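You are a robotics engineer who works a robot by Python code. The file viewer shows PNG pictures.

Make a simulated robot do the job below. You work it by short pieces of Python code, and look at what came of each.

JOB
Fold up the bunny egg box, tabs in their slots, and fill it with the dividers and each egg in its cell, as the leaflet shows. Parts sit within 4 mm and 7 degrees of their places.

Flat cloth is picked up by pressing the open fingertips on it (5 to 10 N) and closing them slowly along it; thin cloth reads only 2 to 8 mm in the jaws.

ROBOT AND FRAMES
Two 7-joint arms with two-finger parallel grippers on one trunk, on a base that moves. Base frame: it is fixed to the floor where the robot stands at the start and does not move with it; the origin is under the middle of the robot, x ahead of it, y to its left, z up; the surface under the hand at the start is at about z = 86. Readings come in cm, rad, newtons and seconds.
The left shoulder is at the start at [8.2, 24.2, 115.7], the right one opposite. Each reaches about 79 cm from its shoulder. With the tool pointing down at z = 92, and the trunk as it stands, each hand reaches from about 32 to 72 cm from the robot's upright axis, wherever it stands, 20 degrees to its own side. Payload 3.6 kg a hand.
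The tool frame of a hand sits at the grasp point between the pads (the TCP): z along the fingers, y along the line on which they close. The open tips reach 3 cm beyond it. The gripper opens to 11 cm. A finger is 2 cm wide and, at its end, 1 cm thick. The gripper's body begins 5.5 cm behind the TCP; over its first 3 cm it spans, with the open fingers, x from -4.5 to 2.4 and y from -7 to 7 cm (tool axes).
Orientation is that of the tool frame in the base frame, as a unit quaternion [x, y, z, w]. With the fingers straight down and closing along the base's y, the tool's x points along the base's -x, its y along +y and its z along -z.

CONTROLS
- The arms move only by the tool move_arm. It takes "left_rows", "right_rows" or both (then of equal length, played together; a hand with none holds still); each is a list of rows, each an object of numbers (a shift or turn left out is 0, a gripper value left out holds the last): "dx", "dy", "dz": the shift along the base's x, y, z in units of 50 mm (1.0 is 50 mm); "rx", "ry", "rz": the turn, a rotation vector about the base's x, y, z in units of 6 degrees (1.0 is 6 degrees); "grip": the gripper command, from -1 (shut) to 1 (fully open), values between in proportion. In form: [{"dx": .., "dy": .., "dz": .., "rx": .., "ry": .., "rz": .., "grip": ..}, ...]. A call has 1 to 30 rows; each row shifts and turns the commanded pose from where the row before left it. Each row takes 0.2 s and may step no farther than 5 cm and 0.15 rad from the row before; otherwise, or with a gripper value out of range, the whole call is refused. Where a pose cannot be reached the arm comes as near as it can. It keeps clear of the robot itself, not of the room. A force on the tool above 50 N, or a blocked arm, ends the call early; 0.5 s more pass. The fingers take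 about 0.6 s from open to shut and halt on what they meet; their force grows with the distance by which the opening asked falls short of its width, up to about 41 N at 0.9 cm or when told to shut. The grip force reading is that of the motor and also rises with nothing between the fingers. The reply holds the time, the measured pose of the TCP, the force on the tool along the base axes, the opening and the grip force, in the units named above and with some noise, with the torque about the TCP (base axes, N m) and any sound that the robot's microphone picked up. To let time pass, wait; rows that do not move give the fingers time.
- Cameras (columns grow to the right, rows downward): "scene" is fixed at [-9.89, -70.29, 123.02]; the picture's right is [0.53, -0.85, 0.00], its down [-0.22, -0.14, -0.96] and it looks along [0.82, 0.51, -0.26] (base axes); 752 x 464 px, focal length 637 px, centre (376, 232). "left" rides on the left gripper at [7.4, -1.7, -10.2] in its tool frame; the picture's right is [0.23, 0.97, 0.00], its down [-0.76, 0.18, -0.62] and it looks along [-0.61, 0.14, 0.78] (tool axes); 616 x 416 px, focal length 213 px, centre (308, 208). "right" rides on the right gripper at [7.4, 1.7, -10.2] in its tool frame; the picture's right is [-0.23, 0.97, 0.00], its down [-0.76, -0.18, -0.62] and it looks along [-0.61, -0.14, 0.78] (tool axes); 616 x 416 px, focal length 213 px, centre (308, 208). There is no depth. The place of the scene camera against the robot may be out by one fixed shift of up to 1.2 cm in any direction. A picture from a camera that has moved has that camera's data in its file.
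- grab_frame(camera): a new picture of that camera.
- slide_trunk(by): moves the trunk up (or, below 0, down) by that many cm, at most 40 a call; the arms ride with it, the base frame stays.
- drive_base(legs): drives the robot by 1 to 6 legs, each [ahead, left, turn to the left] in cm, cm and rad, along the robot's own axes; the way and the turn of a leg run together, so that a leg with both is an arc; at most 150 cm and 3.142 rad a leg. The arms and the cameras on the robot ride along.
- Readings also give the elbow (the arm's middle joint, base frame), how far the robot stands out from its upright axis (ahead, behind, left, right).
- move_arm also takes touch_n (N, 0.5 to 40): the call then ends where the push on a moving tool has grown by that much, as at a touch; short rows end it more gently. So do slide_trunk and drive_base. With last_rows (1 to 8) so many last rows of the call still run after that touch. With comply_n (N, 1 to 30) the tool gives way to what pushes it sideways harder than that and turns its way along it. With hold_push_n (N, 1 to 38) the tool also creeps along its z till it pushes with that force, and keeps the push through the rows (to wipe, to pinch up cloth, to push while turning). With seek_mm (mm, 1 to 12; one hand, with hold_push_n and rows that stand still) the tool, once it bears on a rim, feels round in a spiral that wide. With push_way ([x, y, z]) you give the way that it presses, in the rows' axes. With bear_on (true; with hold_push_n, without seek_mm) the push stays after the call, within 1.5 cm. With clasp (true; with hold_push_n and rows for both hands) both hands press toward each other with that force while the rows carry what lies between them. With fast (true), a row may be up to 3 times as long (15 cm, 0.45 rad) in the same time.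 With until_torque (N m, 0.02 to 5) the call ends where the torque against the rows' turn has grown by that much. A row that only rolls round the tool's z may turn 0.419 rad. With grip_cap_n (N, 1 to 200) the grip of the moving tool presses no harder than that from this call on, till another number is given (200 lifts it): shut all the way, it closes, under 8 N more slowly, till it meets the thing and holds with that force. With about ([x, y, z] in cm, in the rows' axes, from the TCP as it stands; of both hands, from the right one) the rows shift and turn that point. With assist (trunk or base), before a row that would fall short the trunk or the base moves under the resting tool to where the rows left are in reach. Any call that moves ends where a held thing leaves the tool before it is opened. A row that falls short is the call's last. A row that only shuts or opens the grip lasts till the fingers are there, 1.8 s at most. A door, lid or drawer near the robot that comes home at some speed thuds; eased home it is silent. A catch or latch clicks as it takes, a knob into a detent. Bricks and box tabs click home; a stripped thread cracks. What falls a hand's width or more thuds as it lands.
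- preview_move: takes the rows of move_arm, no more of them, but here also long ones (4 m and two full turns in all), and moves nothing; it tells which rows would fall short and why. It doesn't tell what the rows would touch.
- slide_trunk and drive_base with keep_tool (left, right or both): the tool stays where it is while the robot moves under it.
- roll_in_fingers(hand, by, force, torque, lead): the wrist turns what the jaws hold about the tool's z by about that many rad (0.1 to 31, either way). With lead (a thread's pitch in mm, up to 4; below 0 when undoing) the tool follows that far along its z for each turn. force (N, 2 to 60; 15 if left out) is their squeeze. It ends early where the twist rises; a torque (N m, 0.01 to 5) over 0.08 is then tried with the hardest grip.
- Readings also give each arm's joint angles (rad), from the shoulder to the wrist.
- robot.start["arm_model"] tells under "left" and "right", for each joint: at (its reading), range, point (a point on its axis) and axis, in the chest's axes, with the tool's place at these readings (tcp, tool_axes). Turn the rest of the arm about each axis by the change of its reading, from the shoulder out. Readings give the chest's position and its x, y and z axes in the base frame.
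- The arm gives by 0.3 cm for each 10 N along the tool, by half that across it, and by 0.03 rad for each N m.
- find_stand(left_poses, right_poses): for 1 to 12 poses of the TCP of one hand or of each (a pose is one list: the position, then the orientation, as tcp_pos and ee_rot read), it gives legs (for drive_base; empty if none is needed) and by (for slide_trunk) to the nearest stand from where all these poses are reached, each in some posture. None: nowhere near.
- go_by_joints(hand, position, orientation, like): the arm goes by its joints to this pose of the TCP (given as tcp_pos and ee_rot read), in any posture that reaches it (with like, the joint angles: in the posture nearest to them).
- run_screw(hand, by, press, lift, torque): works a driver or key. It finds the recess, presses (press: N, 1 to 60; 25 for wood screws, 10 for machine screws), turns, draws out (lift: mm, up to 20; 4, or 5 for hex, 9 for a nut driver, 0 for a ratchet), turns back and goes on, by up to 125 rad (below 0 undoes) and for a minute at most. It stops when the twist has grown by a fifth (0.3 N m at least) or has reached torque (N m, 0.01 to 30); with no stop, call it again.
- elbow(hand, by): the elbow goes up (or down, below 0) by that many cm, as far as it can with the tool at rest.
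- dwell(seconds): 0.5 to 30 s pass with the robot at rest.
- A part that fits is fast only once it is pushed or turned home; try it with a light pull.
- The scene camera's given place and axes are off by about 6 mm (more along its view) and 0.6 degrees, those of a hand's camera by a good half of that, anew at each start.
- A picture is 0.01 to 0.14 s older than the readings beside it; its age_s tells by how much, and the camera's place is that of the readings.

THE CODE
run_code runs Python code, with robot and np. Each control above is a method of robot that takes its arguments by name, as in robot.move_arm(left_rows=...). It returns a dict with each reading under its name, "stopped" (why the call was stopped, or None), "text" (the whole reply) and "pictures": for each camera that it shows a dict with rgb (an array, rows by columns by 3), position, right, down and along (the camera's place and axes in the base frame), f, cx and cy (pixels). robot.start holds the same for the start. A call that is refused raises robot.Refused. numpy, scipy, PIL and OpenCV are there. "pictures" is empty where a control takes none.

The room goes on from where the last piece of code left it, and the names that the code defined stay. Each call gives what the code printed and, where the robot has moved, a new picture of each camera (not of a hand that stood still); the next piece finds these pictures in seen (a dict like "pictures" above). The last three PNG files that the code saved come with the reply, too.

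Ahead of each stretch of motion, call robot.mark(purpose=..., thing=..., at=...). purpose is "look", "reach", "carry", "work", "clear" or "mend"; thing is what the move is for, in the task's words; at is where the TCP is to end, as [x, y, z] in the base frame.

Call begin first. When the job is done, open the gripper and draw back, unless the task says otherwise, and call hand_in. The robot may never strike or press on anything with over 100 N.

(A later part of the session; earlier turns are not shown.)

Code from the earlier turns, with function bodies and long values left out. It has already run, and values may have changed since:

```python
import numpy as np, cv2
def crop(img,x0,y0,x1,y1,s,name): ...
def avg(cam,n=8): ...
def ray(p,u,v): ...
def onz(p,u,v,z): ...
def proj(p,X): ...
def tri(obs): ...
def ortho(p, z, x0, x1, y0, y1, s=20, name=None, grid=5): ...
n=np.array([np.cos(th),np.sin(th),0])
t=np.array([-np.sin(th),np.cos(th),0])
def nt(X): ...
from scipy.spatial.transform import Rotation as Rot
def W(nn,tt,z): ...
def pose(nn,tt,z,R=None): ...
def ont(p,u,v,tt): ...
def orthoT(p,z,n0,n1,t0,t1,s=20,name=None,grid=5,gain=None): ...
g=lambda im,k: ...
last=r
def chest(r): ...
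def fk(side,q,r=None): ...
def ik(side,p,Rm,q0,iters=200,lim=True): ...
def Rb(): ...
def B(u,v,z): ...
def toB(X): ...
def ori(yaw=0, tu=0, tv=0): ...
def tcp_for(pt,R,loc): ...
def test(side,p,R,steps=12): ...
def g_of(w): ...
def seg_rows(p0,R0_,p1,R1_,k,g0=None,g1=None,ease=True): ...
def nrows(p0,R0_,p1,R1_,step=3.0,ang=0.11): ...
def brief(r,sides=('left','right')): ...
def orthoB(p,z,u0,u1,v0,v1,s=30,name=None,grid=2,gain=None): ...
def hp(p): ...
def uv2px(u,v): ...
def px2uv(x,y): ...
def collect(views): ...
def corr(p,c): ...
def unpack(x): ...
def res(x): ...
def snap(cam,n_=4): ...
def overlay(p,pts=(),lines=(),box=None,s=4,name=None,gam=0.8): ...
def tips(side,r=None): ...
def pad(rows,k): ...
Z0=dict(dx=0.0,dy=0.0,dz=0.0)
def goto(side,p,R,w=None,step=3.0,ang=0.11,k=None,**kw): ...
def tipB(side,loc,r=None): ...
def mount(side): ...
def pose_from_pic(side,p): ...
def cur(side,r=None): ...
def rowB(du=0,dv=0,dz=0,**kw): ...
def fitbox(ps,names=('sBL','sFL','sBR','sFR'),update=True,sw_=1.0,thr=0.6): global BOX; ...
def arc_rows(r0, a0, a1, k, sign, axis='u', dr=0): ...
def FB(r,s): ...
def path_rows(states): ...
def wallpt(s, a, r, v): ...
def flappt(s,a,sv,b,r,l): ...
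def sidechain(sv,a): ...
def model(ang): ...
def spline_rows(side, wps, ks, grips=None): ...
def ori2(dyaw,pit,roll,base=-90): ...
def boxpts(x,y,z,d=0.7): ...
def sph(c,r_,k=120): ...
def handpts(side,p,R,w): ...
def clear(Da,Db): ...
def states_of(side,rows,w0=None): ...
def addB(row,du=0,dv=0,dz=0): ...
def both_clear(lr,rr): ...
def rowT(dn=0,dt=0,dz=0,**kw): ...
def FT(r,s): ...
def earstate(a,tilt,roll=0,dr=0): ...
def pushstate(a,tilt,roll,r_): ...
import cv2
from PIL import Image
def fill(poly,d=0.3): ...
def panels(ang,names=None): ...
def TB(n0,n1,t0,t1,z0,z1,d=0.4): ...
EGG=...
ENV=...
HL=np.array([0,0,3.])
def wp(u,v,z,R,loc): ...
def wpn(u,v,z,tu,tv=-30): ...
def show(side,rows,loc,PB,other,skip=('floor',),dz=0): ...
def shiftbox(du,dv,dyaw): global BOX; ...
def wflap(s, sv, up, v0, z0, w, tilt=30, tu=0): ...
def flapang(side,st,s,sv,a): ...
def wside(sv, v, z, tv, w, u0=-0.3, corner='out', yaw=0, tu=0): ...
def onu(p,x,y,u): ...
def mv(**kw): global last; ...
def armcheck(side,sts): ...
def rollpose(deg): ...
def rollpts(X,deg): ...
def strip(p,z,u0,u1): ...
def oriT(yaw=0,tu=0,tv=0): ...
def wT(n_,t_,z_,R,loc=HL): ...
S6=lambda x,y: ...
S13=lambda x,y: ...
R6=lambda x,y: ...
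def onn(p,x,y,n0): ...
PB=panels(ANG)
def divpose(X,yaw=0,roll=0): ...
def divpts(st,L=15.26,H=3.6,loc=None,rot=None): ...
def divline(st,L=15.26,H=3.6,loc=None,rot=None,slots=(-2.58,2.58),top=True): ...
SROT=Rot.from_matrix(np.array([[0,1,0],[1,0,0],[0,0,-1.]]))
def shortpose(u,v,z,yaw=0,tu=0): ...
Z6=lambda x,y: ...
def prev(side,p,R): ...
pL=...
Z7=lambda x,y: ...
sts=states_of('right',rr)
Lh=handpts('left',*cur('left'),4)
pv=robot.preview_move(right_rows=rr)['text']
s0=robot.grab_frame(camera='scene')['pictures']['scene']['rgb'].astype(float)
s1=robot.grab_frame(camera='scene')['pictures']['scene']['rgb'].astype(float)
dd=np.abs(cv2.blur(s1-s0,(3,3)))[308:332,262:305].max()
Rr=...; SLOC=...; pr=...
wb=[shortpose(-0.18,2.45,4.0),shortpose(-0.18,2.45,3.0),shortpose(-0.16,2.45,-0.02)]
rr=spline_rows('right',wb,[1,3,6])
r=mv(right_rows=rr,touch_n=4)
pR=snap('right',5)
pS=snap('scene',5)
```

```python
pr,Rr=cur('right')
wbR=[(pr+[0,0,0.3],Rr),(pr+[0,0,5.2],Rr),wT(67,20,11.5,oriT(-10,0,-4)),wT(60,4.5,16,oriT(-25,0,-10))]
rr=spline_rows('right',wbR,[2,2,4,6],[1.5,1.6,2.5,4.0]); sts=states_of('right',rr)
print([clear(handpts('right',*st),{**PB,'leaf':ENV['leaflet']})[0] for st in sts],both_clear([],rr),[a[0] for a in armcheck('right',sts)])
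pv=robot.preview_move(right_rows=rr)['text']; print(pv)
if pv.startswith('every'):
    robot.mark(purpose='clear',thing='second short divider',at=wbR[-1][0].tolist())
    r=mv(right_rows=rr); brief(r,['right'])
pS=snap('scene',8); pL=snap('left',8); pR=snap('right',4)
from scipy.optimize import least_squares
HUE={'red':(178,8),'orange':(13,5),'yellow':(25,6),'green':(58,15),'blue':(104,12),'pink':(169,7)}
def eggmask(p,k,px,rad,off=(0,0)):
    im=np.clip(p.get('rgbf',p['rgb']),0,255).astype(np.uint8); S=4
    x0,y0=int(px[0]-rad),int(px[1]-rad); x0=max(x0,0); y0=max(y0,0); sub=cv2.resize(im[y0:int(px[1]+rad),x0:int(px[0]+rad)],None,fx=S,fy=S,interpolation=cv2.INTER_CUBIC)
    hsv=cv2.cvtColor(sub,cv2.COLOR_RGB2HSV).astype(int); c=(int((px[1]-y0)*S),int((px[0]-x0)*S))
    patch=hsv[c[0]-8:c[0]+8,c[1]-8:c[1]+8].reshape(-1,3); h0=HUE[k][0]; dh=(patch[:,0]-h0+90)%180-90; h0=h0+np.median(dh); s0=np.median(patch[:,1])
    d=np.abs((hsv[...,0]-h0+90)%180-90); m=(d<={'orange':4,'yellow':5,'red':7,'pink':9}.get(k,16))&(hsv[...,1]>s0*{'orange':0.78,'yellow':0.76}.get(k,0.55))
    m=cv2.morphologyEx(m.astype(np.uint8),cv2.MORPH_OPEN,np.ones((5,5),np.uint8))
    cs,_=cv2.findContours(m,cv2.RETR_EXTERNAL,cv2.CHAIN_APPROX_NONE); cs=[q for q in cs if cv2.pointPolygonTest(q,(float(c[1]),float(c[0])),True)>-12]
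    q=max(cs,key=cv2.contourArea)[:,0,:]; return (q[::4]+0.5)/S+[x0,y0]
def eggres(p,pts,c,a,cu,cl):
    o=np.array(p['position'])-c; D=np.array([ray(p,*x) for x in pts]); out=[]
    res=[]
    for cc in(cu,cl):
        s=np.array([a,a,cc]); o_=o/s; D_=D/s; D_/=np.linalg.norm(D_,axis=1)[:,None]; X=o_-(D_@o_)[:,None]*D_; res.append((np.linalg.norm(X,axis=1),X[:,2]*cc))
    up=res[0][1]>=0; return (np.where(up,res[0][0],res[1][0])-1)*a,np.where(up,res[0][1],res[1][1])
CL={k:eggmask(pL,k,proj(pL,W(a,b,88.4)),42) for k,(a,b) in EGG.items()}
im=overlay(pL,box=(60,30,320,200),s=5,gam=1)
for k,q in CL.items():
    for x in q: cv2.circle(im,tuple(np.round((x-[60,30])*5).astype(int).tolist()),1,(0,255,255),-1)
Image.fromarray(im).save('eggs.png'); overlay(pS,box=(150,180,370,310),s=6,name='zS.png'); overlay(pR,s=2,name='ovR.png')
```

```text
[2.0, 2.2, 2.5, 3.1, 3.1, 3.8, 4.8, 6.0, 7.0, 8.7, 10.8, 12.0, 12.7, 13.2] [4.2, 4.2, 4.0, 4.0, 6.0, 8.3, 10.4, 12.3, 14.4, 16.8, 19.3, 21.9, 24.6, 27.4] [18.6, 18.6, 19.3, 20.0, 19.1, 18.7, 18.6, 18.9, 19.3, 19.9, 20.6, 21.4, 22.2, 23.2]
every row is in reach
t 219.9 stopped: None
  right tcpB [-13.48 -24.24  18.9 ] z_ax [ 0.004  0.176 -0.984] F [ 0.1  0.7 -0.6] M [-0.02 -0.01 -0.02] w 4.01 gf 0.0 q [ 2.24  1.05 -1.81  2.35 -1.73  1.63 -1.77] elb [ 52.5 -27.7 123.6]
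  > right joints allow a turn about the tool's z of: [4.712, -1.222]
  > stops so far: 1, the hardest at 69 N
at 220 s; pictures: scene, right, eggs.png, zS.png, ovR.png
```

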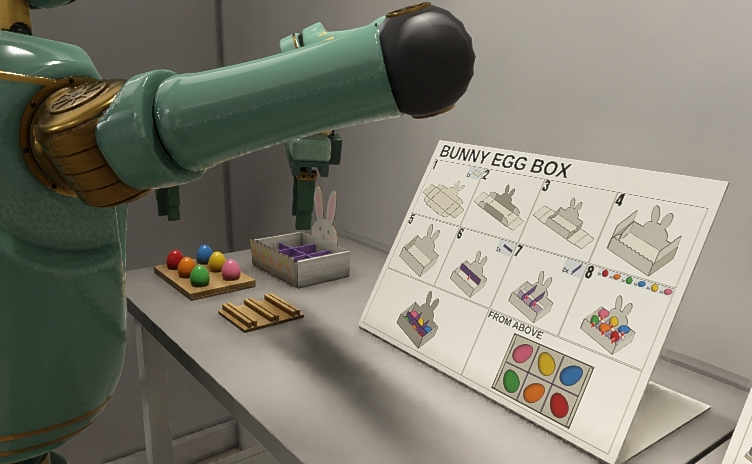

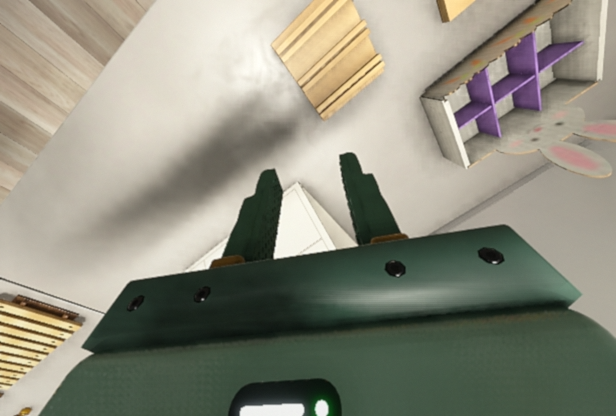

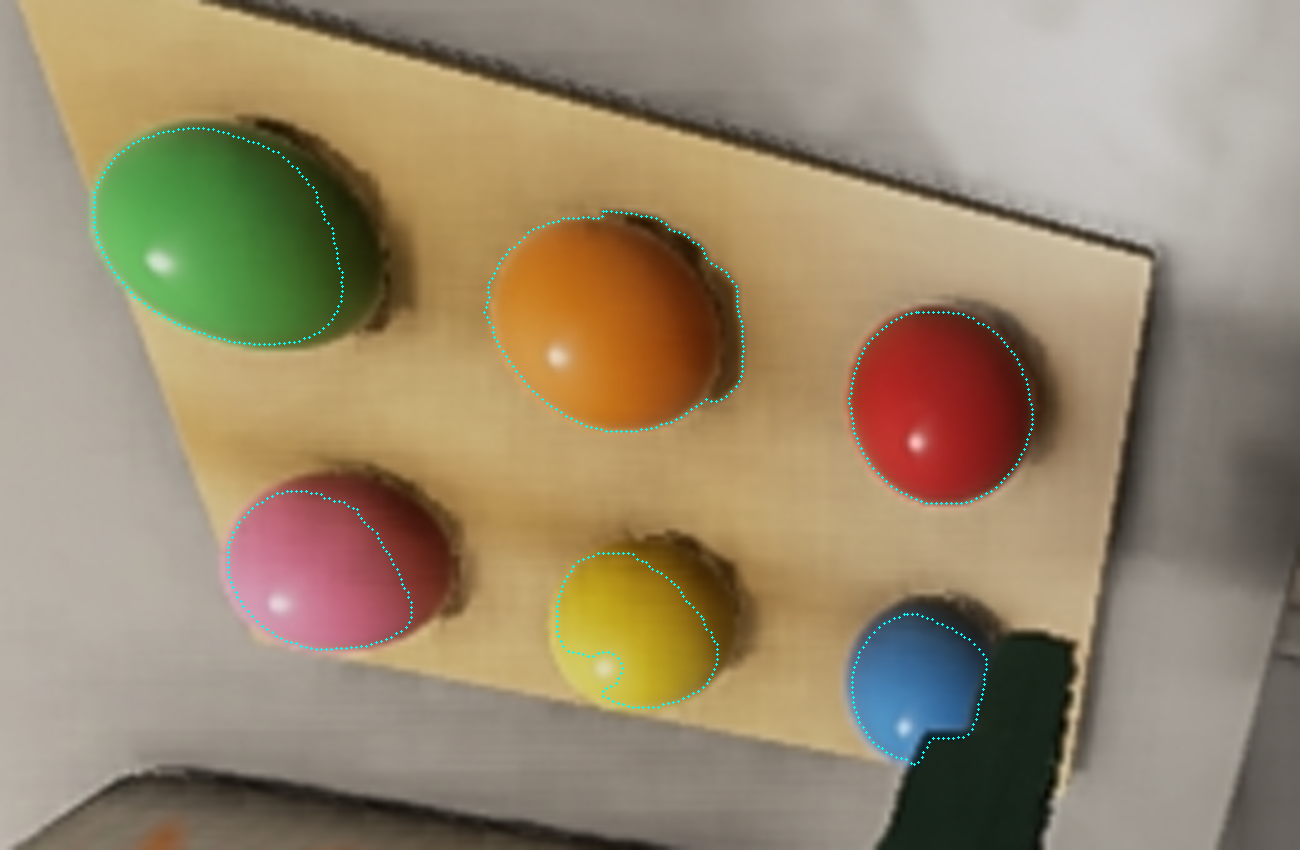

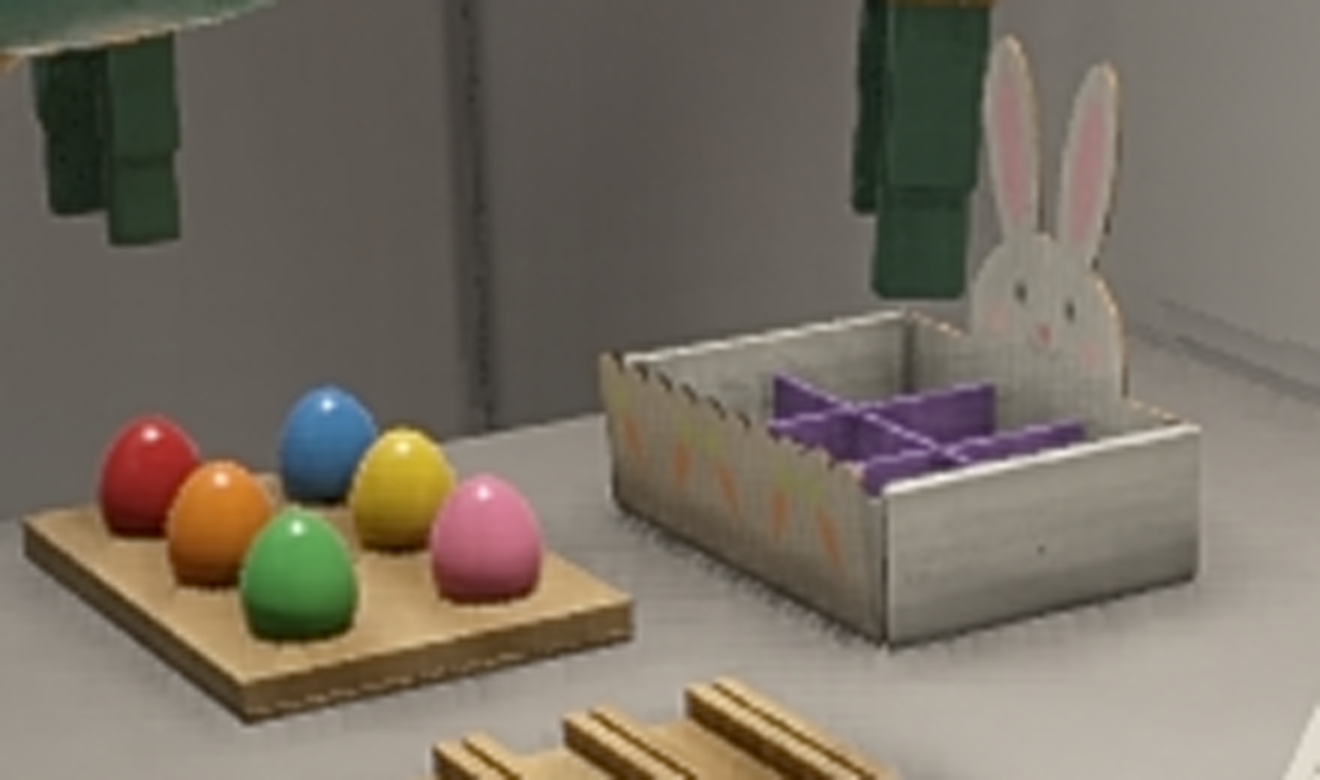

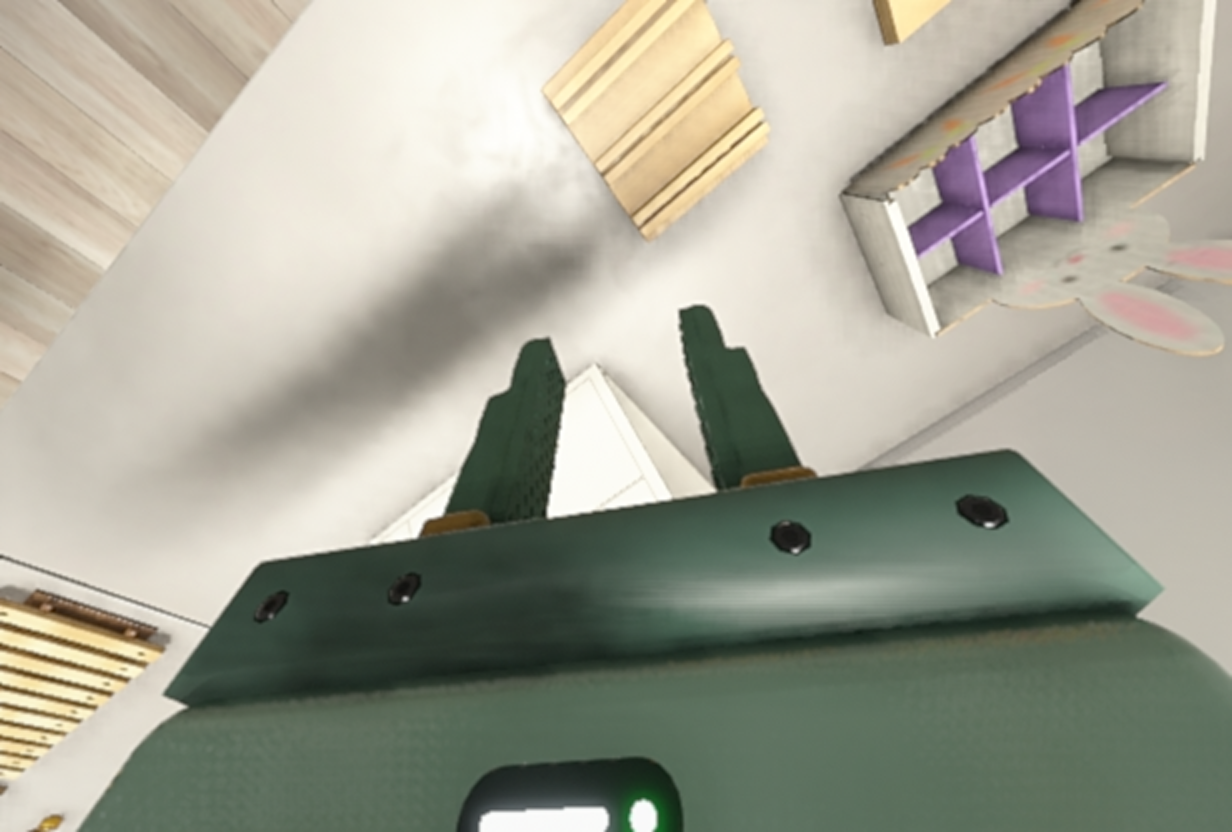

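```python
EL={'red':[(848,405),(940,304),(1035,410),(945,506),(875,333),(1005,332),(1010,478),(875,475)],'orange':[(490,312),(590,217),(622,432),(718,345),(520,245),(528,388)],
'green':[(90,215),(200,120),(272,349),(384,265),(125,145),(150,310)],'pink':[(222,570),(335,471),(328,652),(452,565),(255,500),(255,632)],'yellow':[(550,625),(650,541),(640,710),(735,615),(580,562),(575,685),(705,682)],'blue':[(846,682),(925,598),(870,620),(872,745)]}
ES={'green':[(553,414),(421,600),(694,600),(465,478),(645,478)],'pink':[(990,336),(866,520),(1126,520),(905,400),(1080,400)],'orange':[(378,302),(250,480),(292,365)],'red':[(215,198),(90,370),(130,260)],'blue':[(625,128),(508,290),(546,187),(708,187)],'yellow':[(800,224),(679,400),(718,285),(885,285)]}
KS=list(EGG)
def resid(x):
    zq,a,cu,cl,ox,oy,zt=x[:7]; out=[]
    for i,k in enumerate(KS):
        c=W(x[7+2*i],x[8+2*i],86+zq)
        out+=list(eggres(pL,np.array(EL[k])/5+[60,30],c,a,cu,cl)[0]); out+=list(0.7*eggres(pS,np.array(ES[k])/14+[160,235]-[ox,oy],c,a,cu,cl)[0])
    for lp,st,sb in(((119,39),(243,683),(246,722)),((582,159),(24,521),(25,553))):
        X=onz(pL,lp[0]/2,lp[1]/2,86+zt); out+=list((proj(pS,X)+[ox,oy]-np.array(st)/6-[150,180])/8); X[2]=86; out+=list((proj(pS,X)+[ox,oy]-np.array(sb)/6-[150,180])/8)
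    out.append((cl-1.9)*0.15); return np.array(out)
x0=[2.3,1.56,2.3,1.9,-4,6,1.2]+[v for k in KS for v in EGG[k]]
f=least_squares(resid,x0); print(np.round(f.x[:7],2),'rms',np.round(np.sqrt(np.mean(f.fun**2)),3))
EG={k:f.x[7+2*i:9+2*i] for i,k in enumerate(KS)}; print({k:np.round(v,2).tolist() for k,v in EG.items()}); ZQ,EA,ECU,ECL=f.x[:4]
def eggline(p,c,a=None,cu=None,cl=None):
    a=a or EA; cu=cu or ECU; cl=cl or ECL
    P=np.array([[a*np.cos(e)*np.cos(z),a*np.cos(e)*np.sin(z),np.sin(e)*(cu if e>0 else cl)] for e in np.linspace(-1.57,1.57,41) for z in np.linspace(0,6.283,60)])+c
    h=cv2.convexHull(proj(p,P).astype(np.float32),returnPoints=False)[:,0]; return list(P[np.r_[h,h[0]]])
overlay(pL,lines=[eggline(pL,W(*v,86+ZQ)) for v in EG.values()],box=(60,30,320,200),s=5,name='eggs.png')
```

```text
[ 2.06  1.57  2.57  1.53 -3.13  5.66  1.23] rms 0.048
{'blue': [59.66, 39.26], 'yellow': [59.65, 33.65], 'pink': [59.62, 28.06], 'red': [54.08, 39.31], 'orange': [54.06, 33.67], 'green': [54.01, 28.12]}
at 220 s; pictures: eggs.png
```

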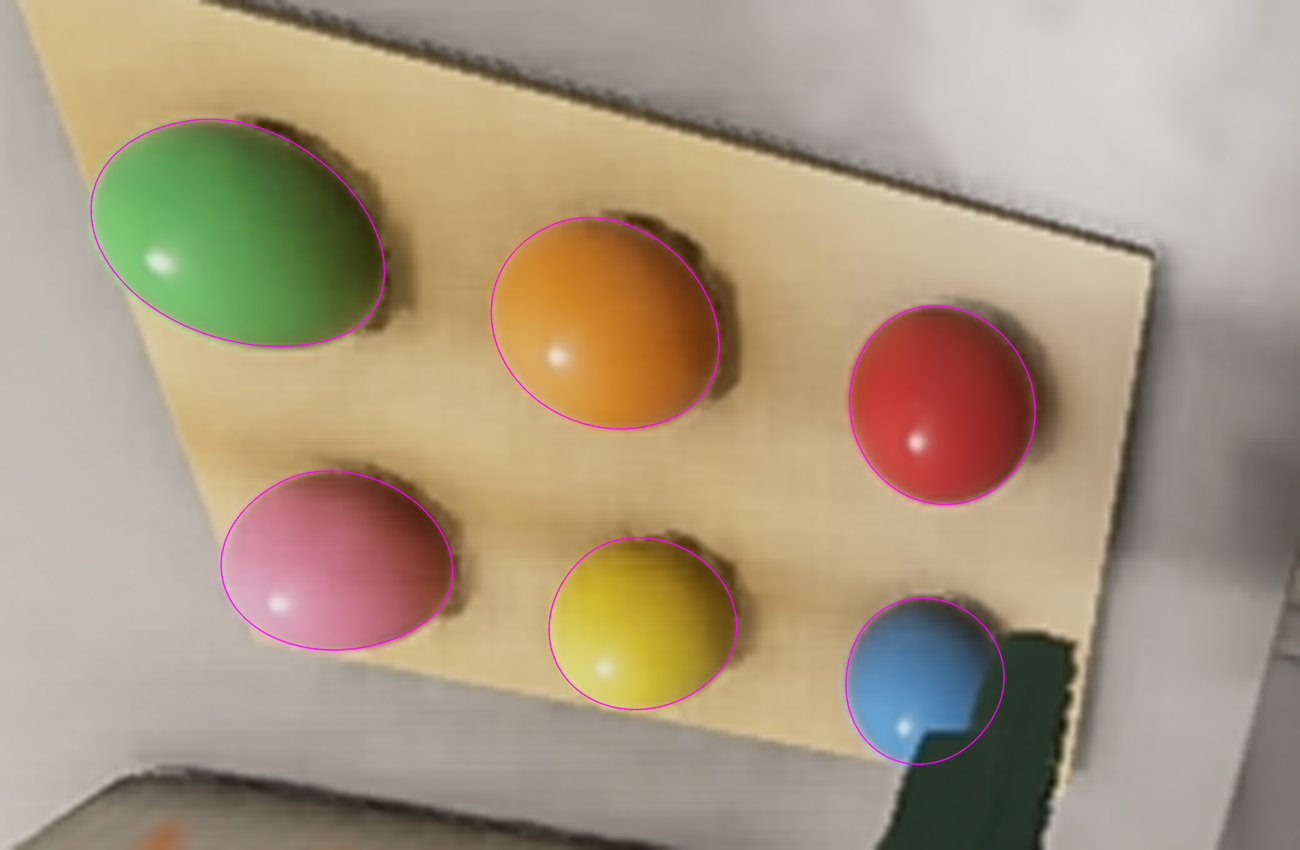

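```python
pl=snap('left'); pr=snap('right'); ps=snap('scene')
def EC(k): return W(EG[k][0],EG[k][1],86+ZQ)
def cells():
    L=[]
    for v in(-7.75,-2.7,2.45,7.75): L.append([B(-5.25,v,3.75),B(5.25,v,3.75)])
    for u in(-5.25,-0.1,5.25): L.append([B(u,-7.75,3.75),B(u,7.75,3.75)])
    return L
overlay(pl,[],[eggline(pl,EC(k)) for k in EG]+cells(),None,2,'a.png')
overlay(pr,[],cells(),None,2,'b.png')
overlay(ps,[],[],None,2,'c.png')
brief(last)
```

```text
t 219.9 stopped: None
  left tcpB [-17.83  16.45  12.34] z_ax [ 0.005  0.001 -1.   ] F [-0.   0.3 -0.5] M [0.02 0.02 0.01] w 4.01 gf 0.1 q [ 1.48  0.92 -1.21  2.28  2.34 -2.24  1.96] elb [ 41.3  68.8 111.5]
  right tcpB [-13.48 -24.24  18.9 ] z_ax [ 0.004  0.176 -0.984] F [ 0.1  0.7 -0.6] M [-0.02 -0.01 -0.02] w 4.01 gf 0.0 q [ 2.24  1.05 -1.81  2.35 -1.73  1.63 -1.77] elb [ 52.5 -27.7 123.6]
  > right joints allow a turn about the tool's z of: [4.712, -1.222]
  > stops so far: 1, the hardest at 69 N
at 220 s; pictures: a.png, b.png, c.png
```

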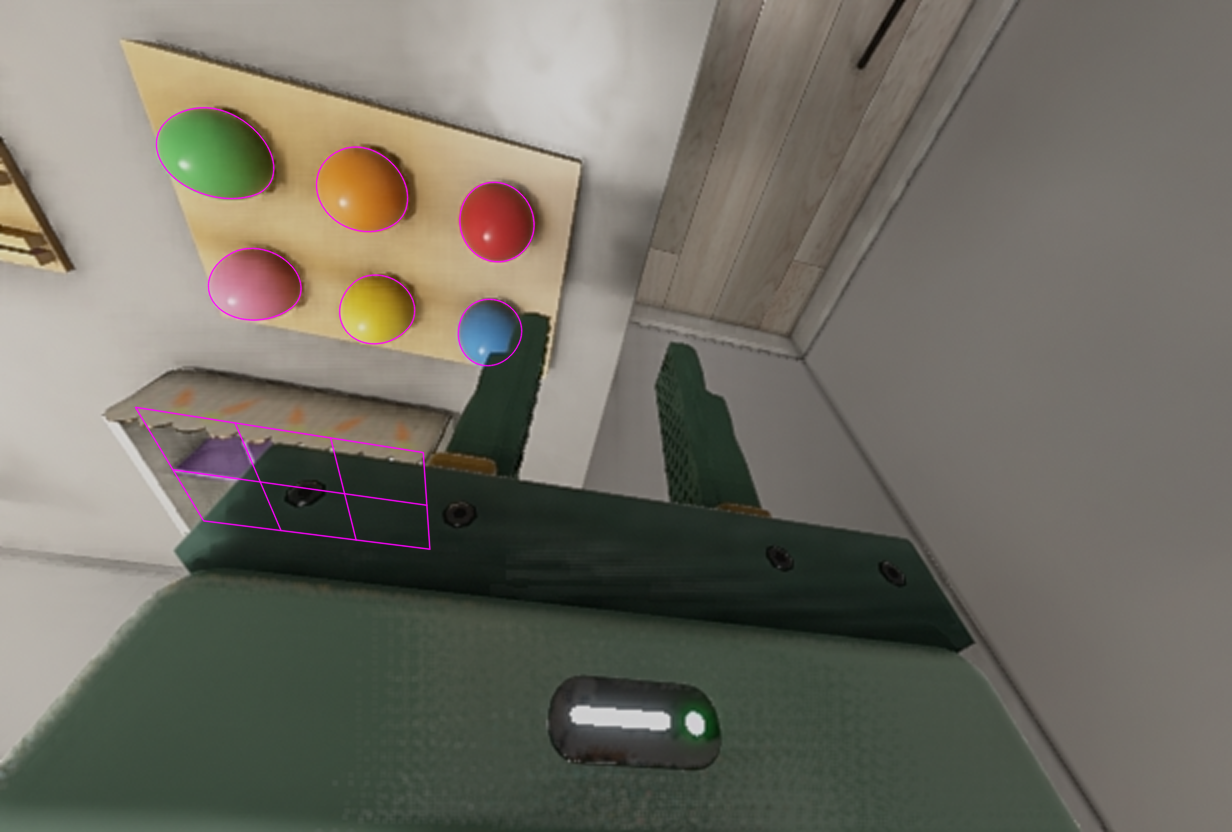

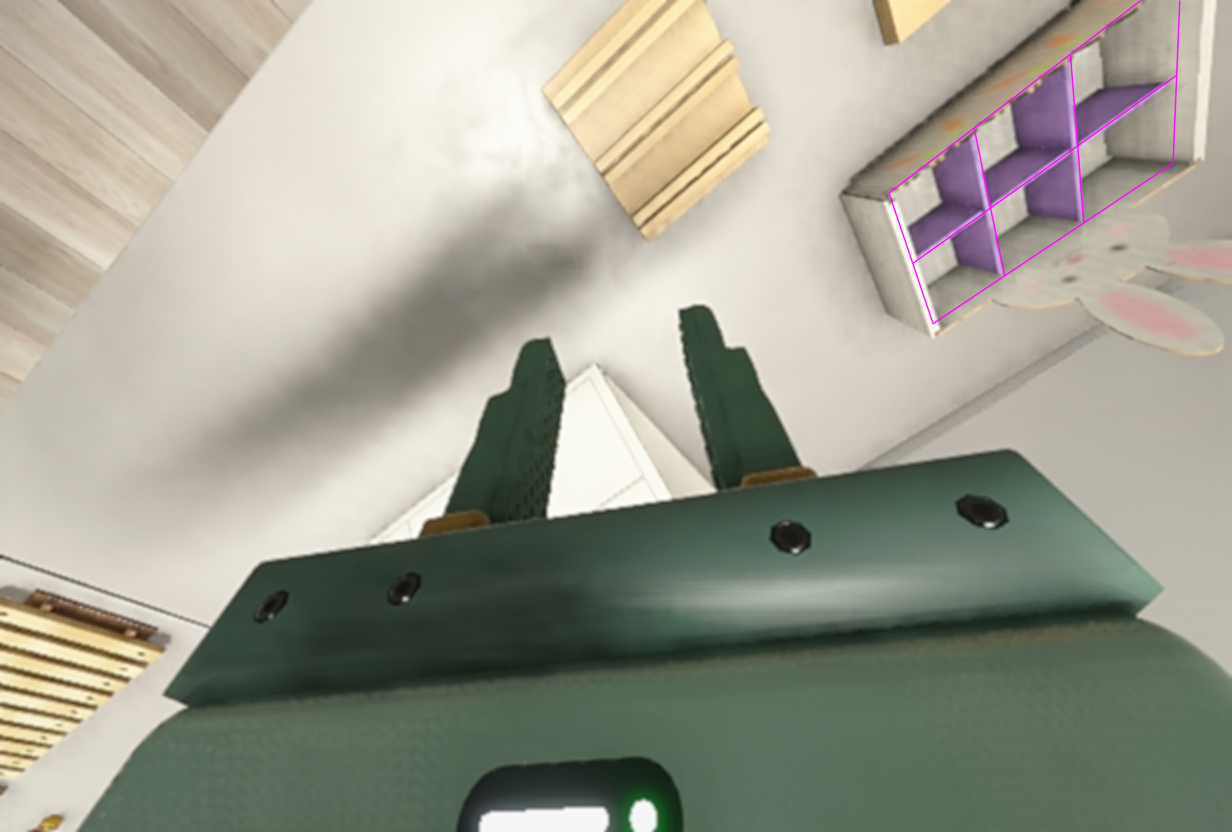

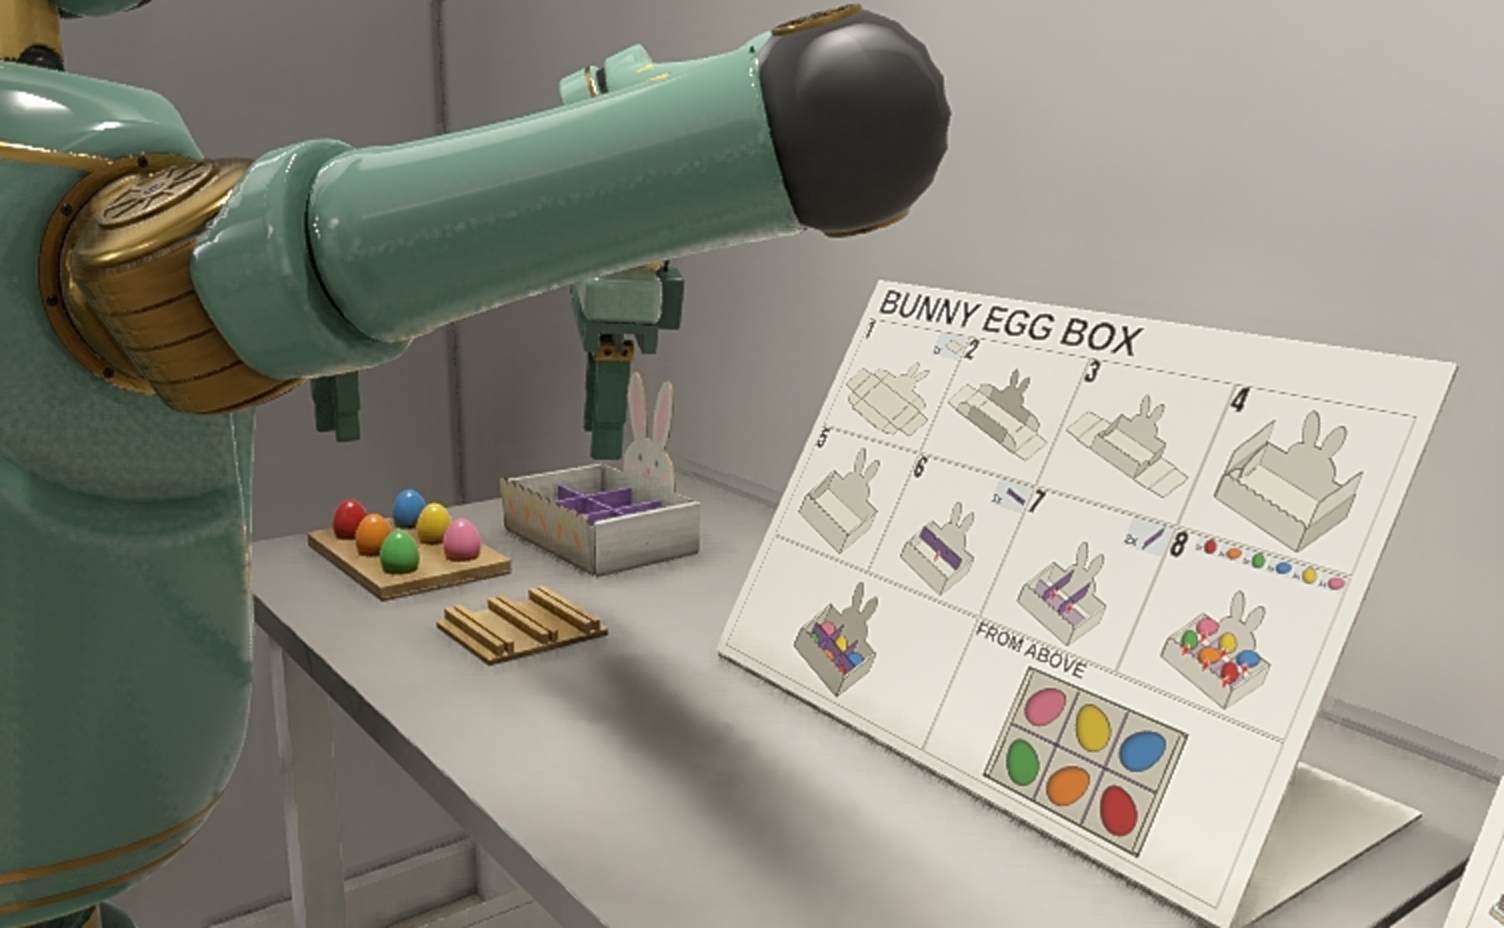

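```python
def flow_rows(side,pts,R1,k,rad=2.0,w1=None,wspan=(0,1),rspan=(0,1),loc=HL,start=None):
    # tip path through pts (base frame) with rounded corners, eased; turn to R1 on the way
    p0,R0_=start or cur(side); P=[p0+R0_.apply(loc)]+[np.array(x,float) for x in pts]; D=[P[0]]
    for a,b,c in zip(P[:-2],P[1:-1],P[2:]):
        r1=min(rad,np.linalg.norm(b-a)*.6); r2=min(rad,np.linalg.norm(c-b)*.6)
        if len(P)>3: r1=min(r1,np.linalg.norm(b-D[-1])); 
        A=b+(a-b)/np.linalg.norm(a-b)*r1; C=b+(c-b)/np.linalg.norm(c-b)*r2
        for s in np.linspace(0,1,15): D.append((1-s)**2*A+2*s*(1-s)*b+s*s*C)
    D.append(P[-1]); D=np.array(D); S=np.r_[0,np.cumsum(np.linalg.norm(np.diff(D,axis=0),axis=1))]
    x=np.arange(k+1)/k; e=0.35*x+0.65*(0.5-0.5*np.cos(np.pi*x))
    T=np.stack([np.interp(e*S[-1],S,D[:,i]) for i in range(3)],1)
    rv=(R1*R0_.inv()).as_rotvec(); st=[]
    for f,X in zip(e,T):
        g=np.clip((f-rspan[0])/(rspan[1]-rspan[0]),0,1); R=Rot.from_rotvec(rv*g)*R0_; st.append((X-R.apply(loc),R))
    rows=path_rows(st)
    if w1 is not None:
        g0=g_of(last[side+'_width'])
        for r_,f in zip(rows,e[1:]):
            if f>=wspan[0]: r_['grip']=float(g_of(w1))
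    return rows,st
R0e=oriT(0,0,0)
tgt=W(*EG['red'],86+5.8)
rows,st=flow_rows('left',[W(*EG['red'],86+8.6),tgt],R0e,5,rad=3)
print([np.round(nt(p+R.apply(HL)),1) for p,R in st])
robot.mark(purpose='reach',thing='red egg',at=list(map(float,tcp_for(W(*EG['red'],86+2.85),R0e,HL))))
r=mv(left_rows=rows); brief(r,['left'])
pl=snap('left'); p,R=cur('left'); print(nt(p+R.apply(HL)),(p+R.apply(HL))[2]-86)
overlay(pl,[],[eggline(pl,EC(k)) for k in EG]+cells(),(100,0,500,300),3,'a.png')
```

```text
[array([55.5, 44.6, 95.3]), array([55.3, 43.7, 95.2]), array([54.8, 42. , 95. ]), array([54.3, 40.1, 94.3]), array([54.1, 39.3, 92.8]), array([54.1, 39.3, 91.8])]
t 221.2 stopped: None
  left tcpB [-19.27  10.95   8.85] z_ax [-0.003  0.    -1.   ] F [ 0.4 -0.1 -0.5] M [-0.02 -0.02 -0.02] w 4.01 gf 0.0 q [ 1.42  0.77 -1.29  2.32  2.21 -2.2   2.12] elb [ 44.7  66.1 108.7]
  > left joints allow a turn about the tool's z of: [5.585, -1.047]
  > stops so far: 1, the hardest at 69 N
[54.1 39.1 91.8] 5.845927449736536
at 221 s; pictures: scene, left, a.png
```

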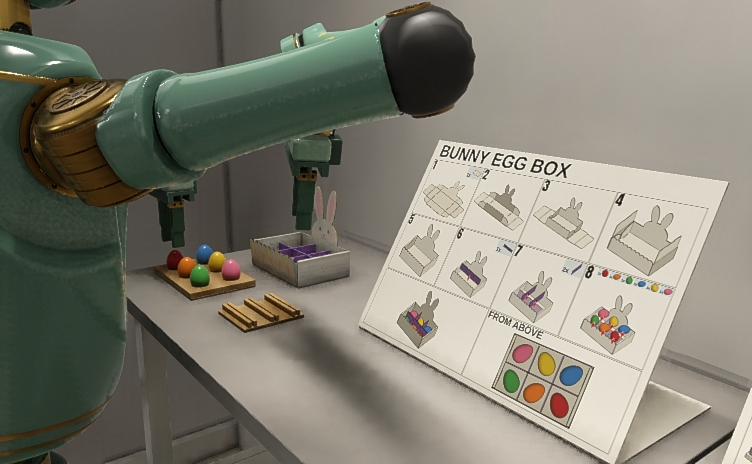

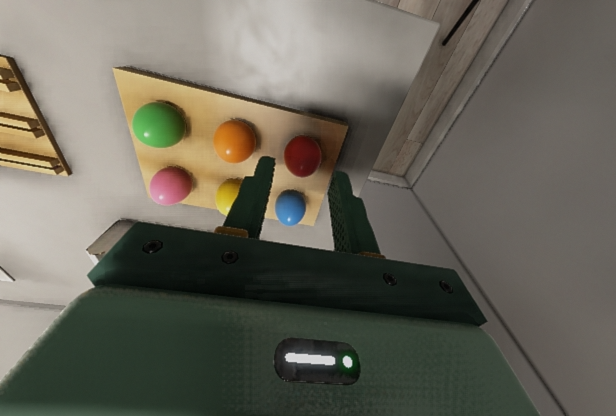

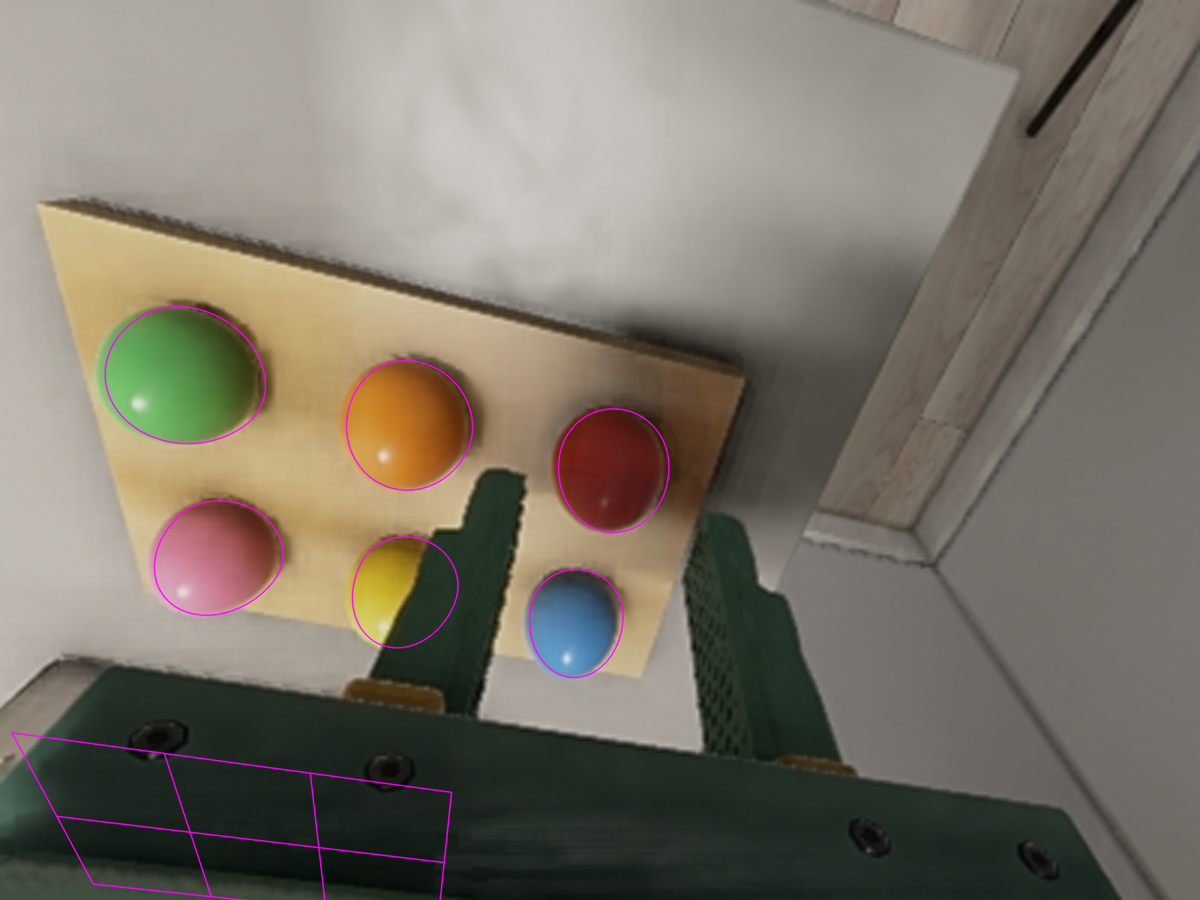

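```python
def curA(side,k=8):
    L=[cur(side) for _ in range(k)]
    return np.mean([x[0] for x in L],0),Rot.concatenate([x[1] for x in L]).mean()
def tipT(side='left'):
    p,R=curA(side); X=p+R.apply(HL); return np.round([X@n,X@t,X[2]-86],2)
print(tipT())
ZG=2.75
rows,st=flow_rows('left',[W(EG['red'][0],EG['red'][1]-0.03,86+ZG)],R0e,4,start=curA('left'))
r=mv(left_rows=rows); print(tipT(),r['left_contact_force'])
r=mv(left_rows=[dict(grip=-1)],grip_cap_n=6); brief(r,['left']); print(tipT())
pl=snap('left'); overlay(pl,[],[eggline(pl,EC('red'))],(200,100,420,260),5,'a.png')
ps=snap('scene'); overlay(ps,[],[],(130,180,370,320),5,'b.png')
```

```text
[54.06 39.12  5.85]
[54.21 39.4   2.77] [0.5, 0.3, 0.8]
t 223.6 stopped: None
  left tcpB [-19.26  11.15   5.74] z_ax [ 0.    -0.001 -1.   ] F [ 0.1 -4.5  0.8] M [-0.19  0.02  0.  ] w 2.97 gf 8.1 q [ 1.3   0.77 -1.28  2.31  2.1  -2.2   2.08] elb [ 43.7  66.  106. ]
  > left joints allow a turn about the tool's z of: [5.411, -1.047]
  > stops so far: 1, the hardest at 69 N
[54.08 39.32  2.74]
at 224 s; pictures: scene, left, a.png, b.png
```

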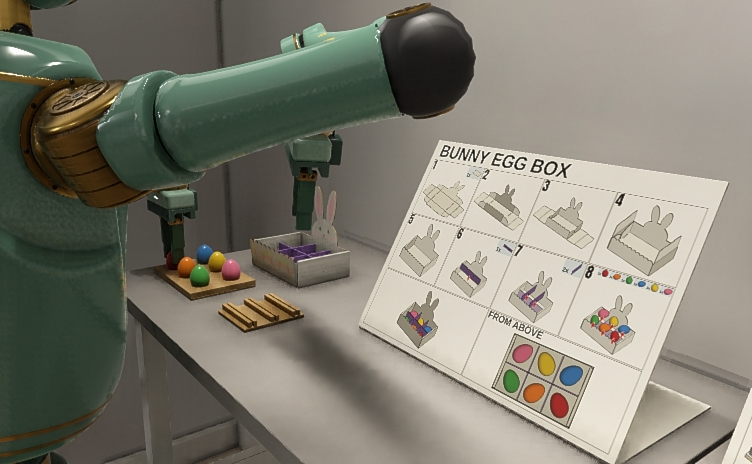

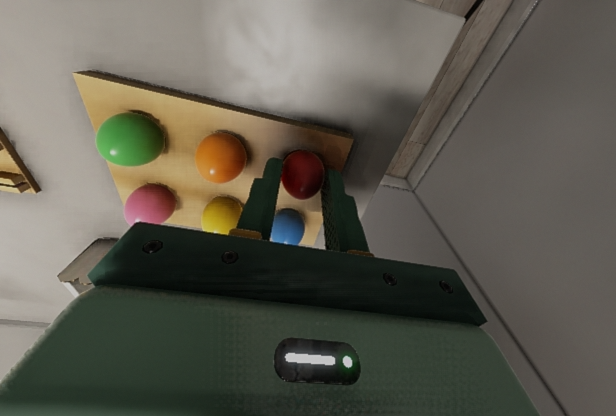

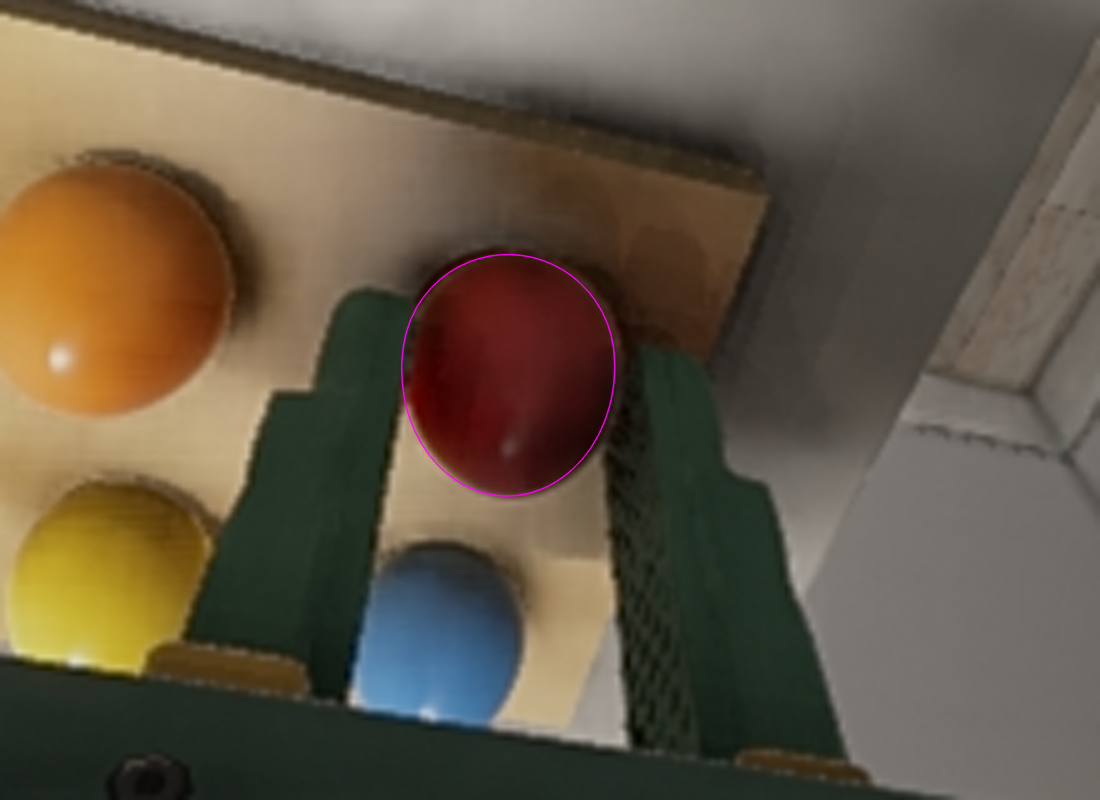

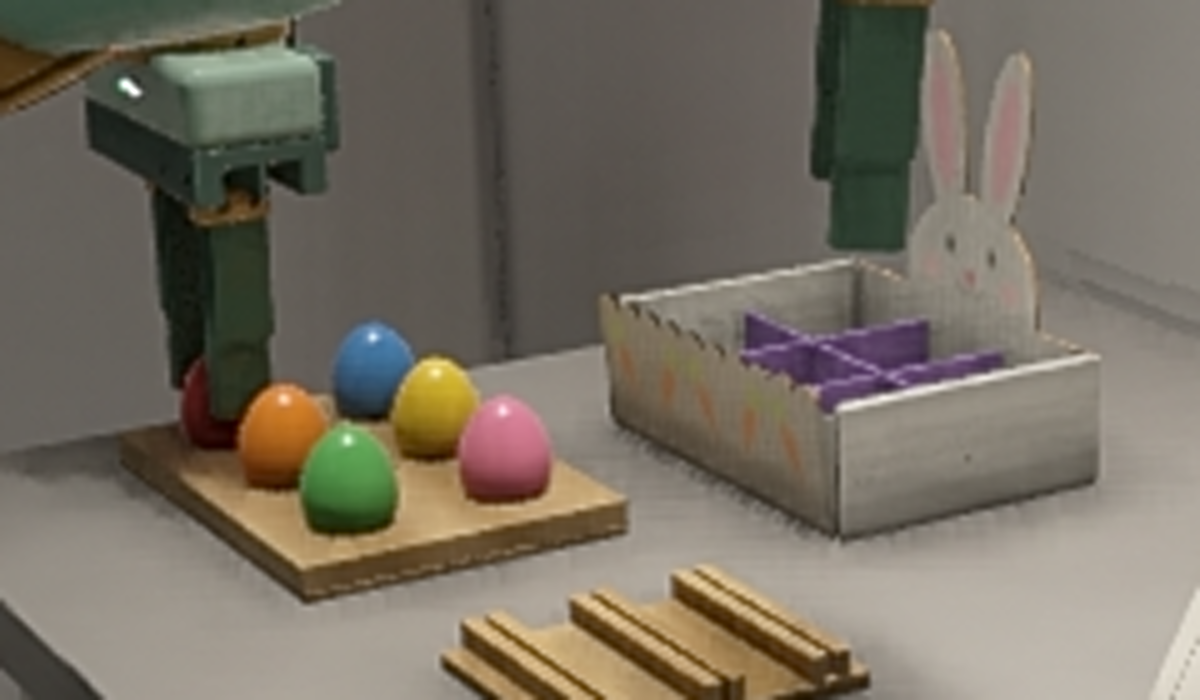

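```python
robot.mark(purpose='carry',thing='red egg',at=list(map(float,tcp_for(B(-2.7,-4.85,3.95),R0e,HL))))
r=mv(left_rows=[dict(dz=0.08),dict(dz=0.16),dict(dz=0.16)]); brief(r,['left']); print(tipT())
p,R=curA('left'); tip=p+R.apply(HL)
pl=snap('left'); overlay(pl,[],[eggline(pl,tip+[0,0,ZQ-2.74])],(200,100,420,260),5,'a.png')
ps=snap('scene'); overlay(ps,[],[],(130,180,370,320),5,'b.png')
r2=robot.grab_frame(camera='left'); print({k:v for k,v in r2.items() if k not in('pictures',)})
```

```text
t 224.5 stopped: None
  left tcpB [-19.1   11.31   7.66] z_ax [ 0.002  0.004 -1.   ] F [ 0.3  0.7 -0.2] M [0.   0.   0.04] w 2.97 gf 8.7 q [ 1.38  0.78 -1.28  2.32  2.17 -2.2   2.1 ] elb [ 44.3  66.  107.3]
  > left joints allow a turn about the tool's z of: [5.411, -1.047]
  > stops so far: 1, the hardest at 69 N
[54.25 39.49  4.66]
{'stopped': None, 'text': 'taken', 'taken': ''}
at 225 s; pictures: scene, left, a.png, b.png
```

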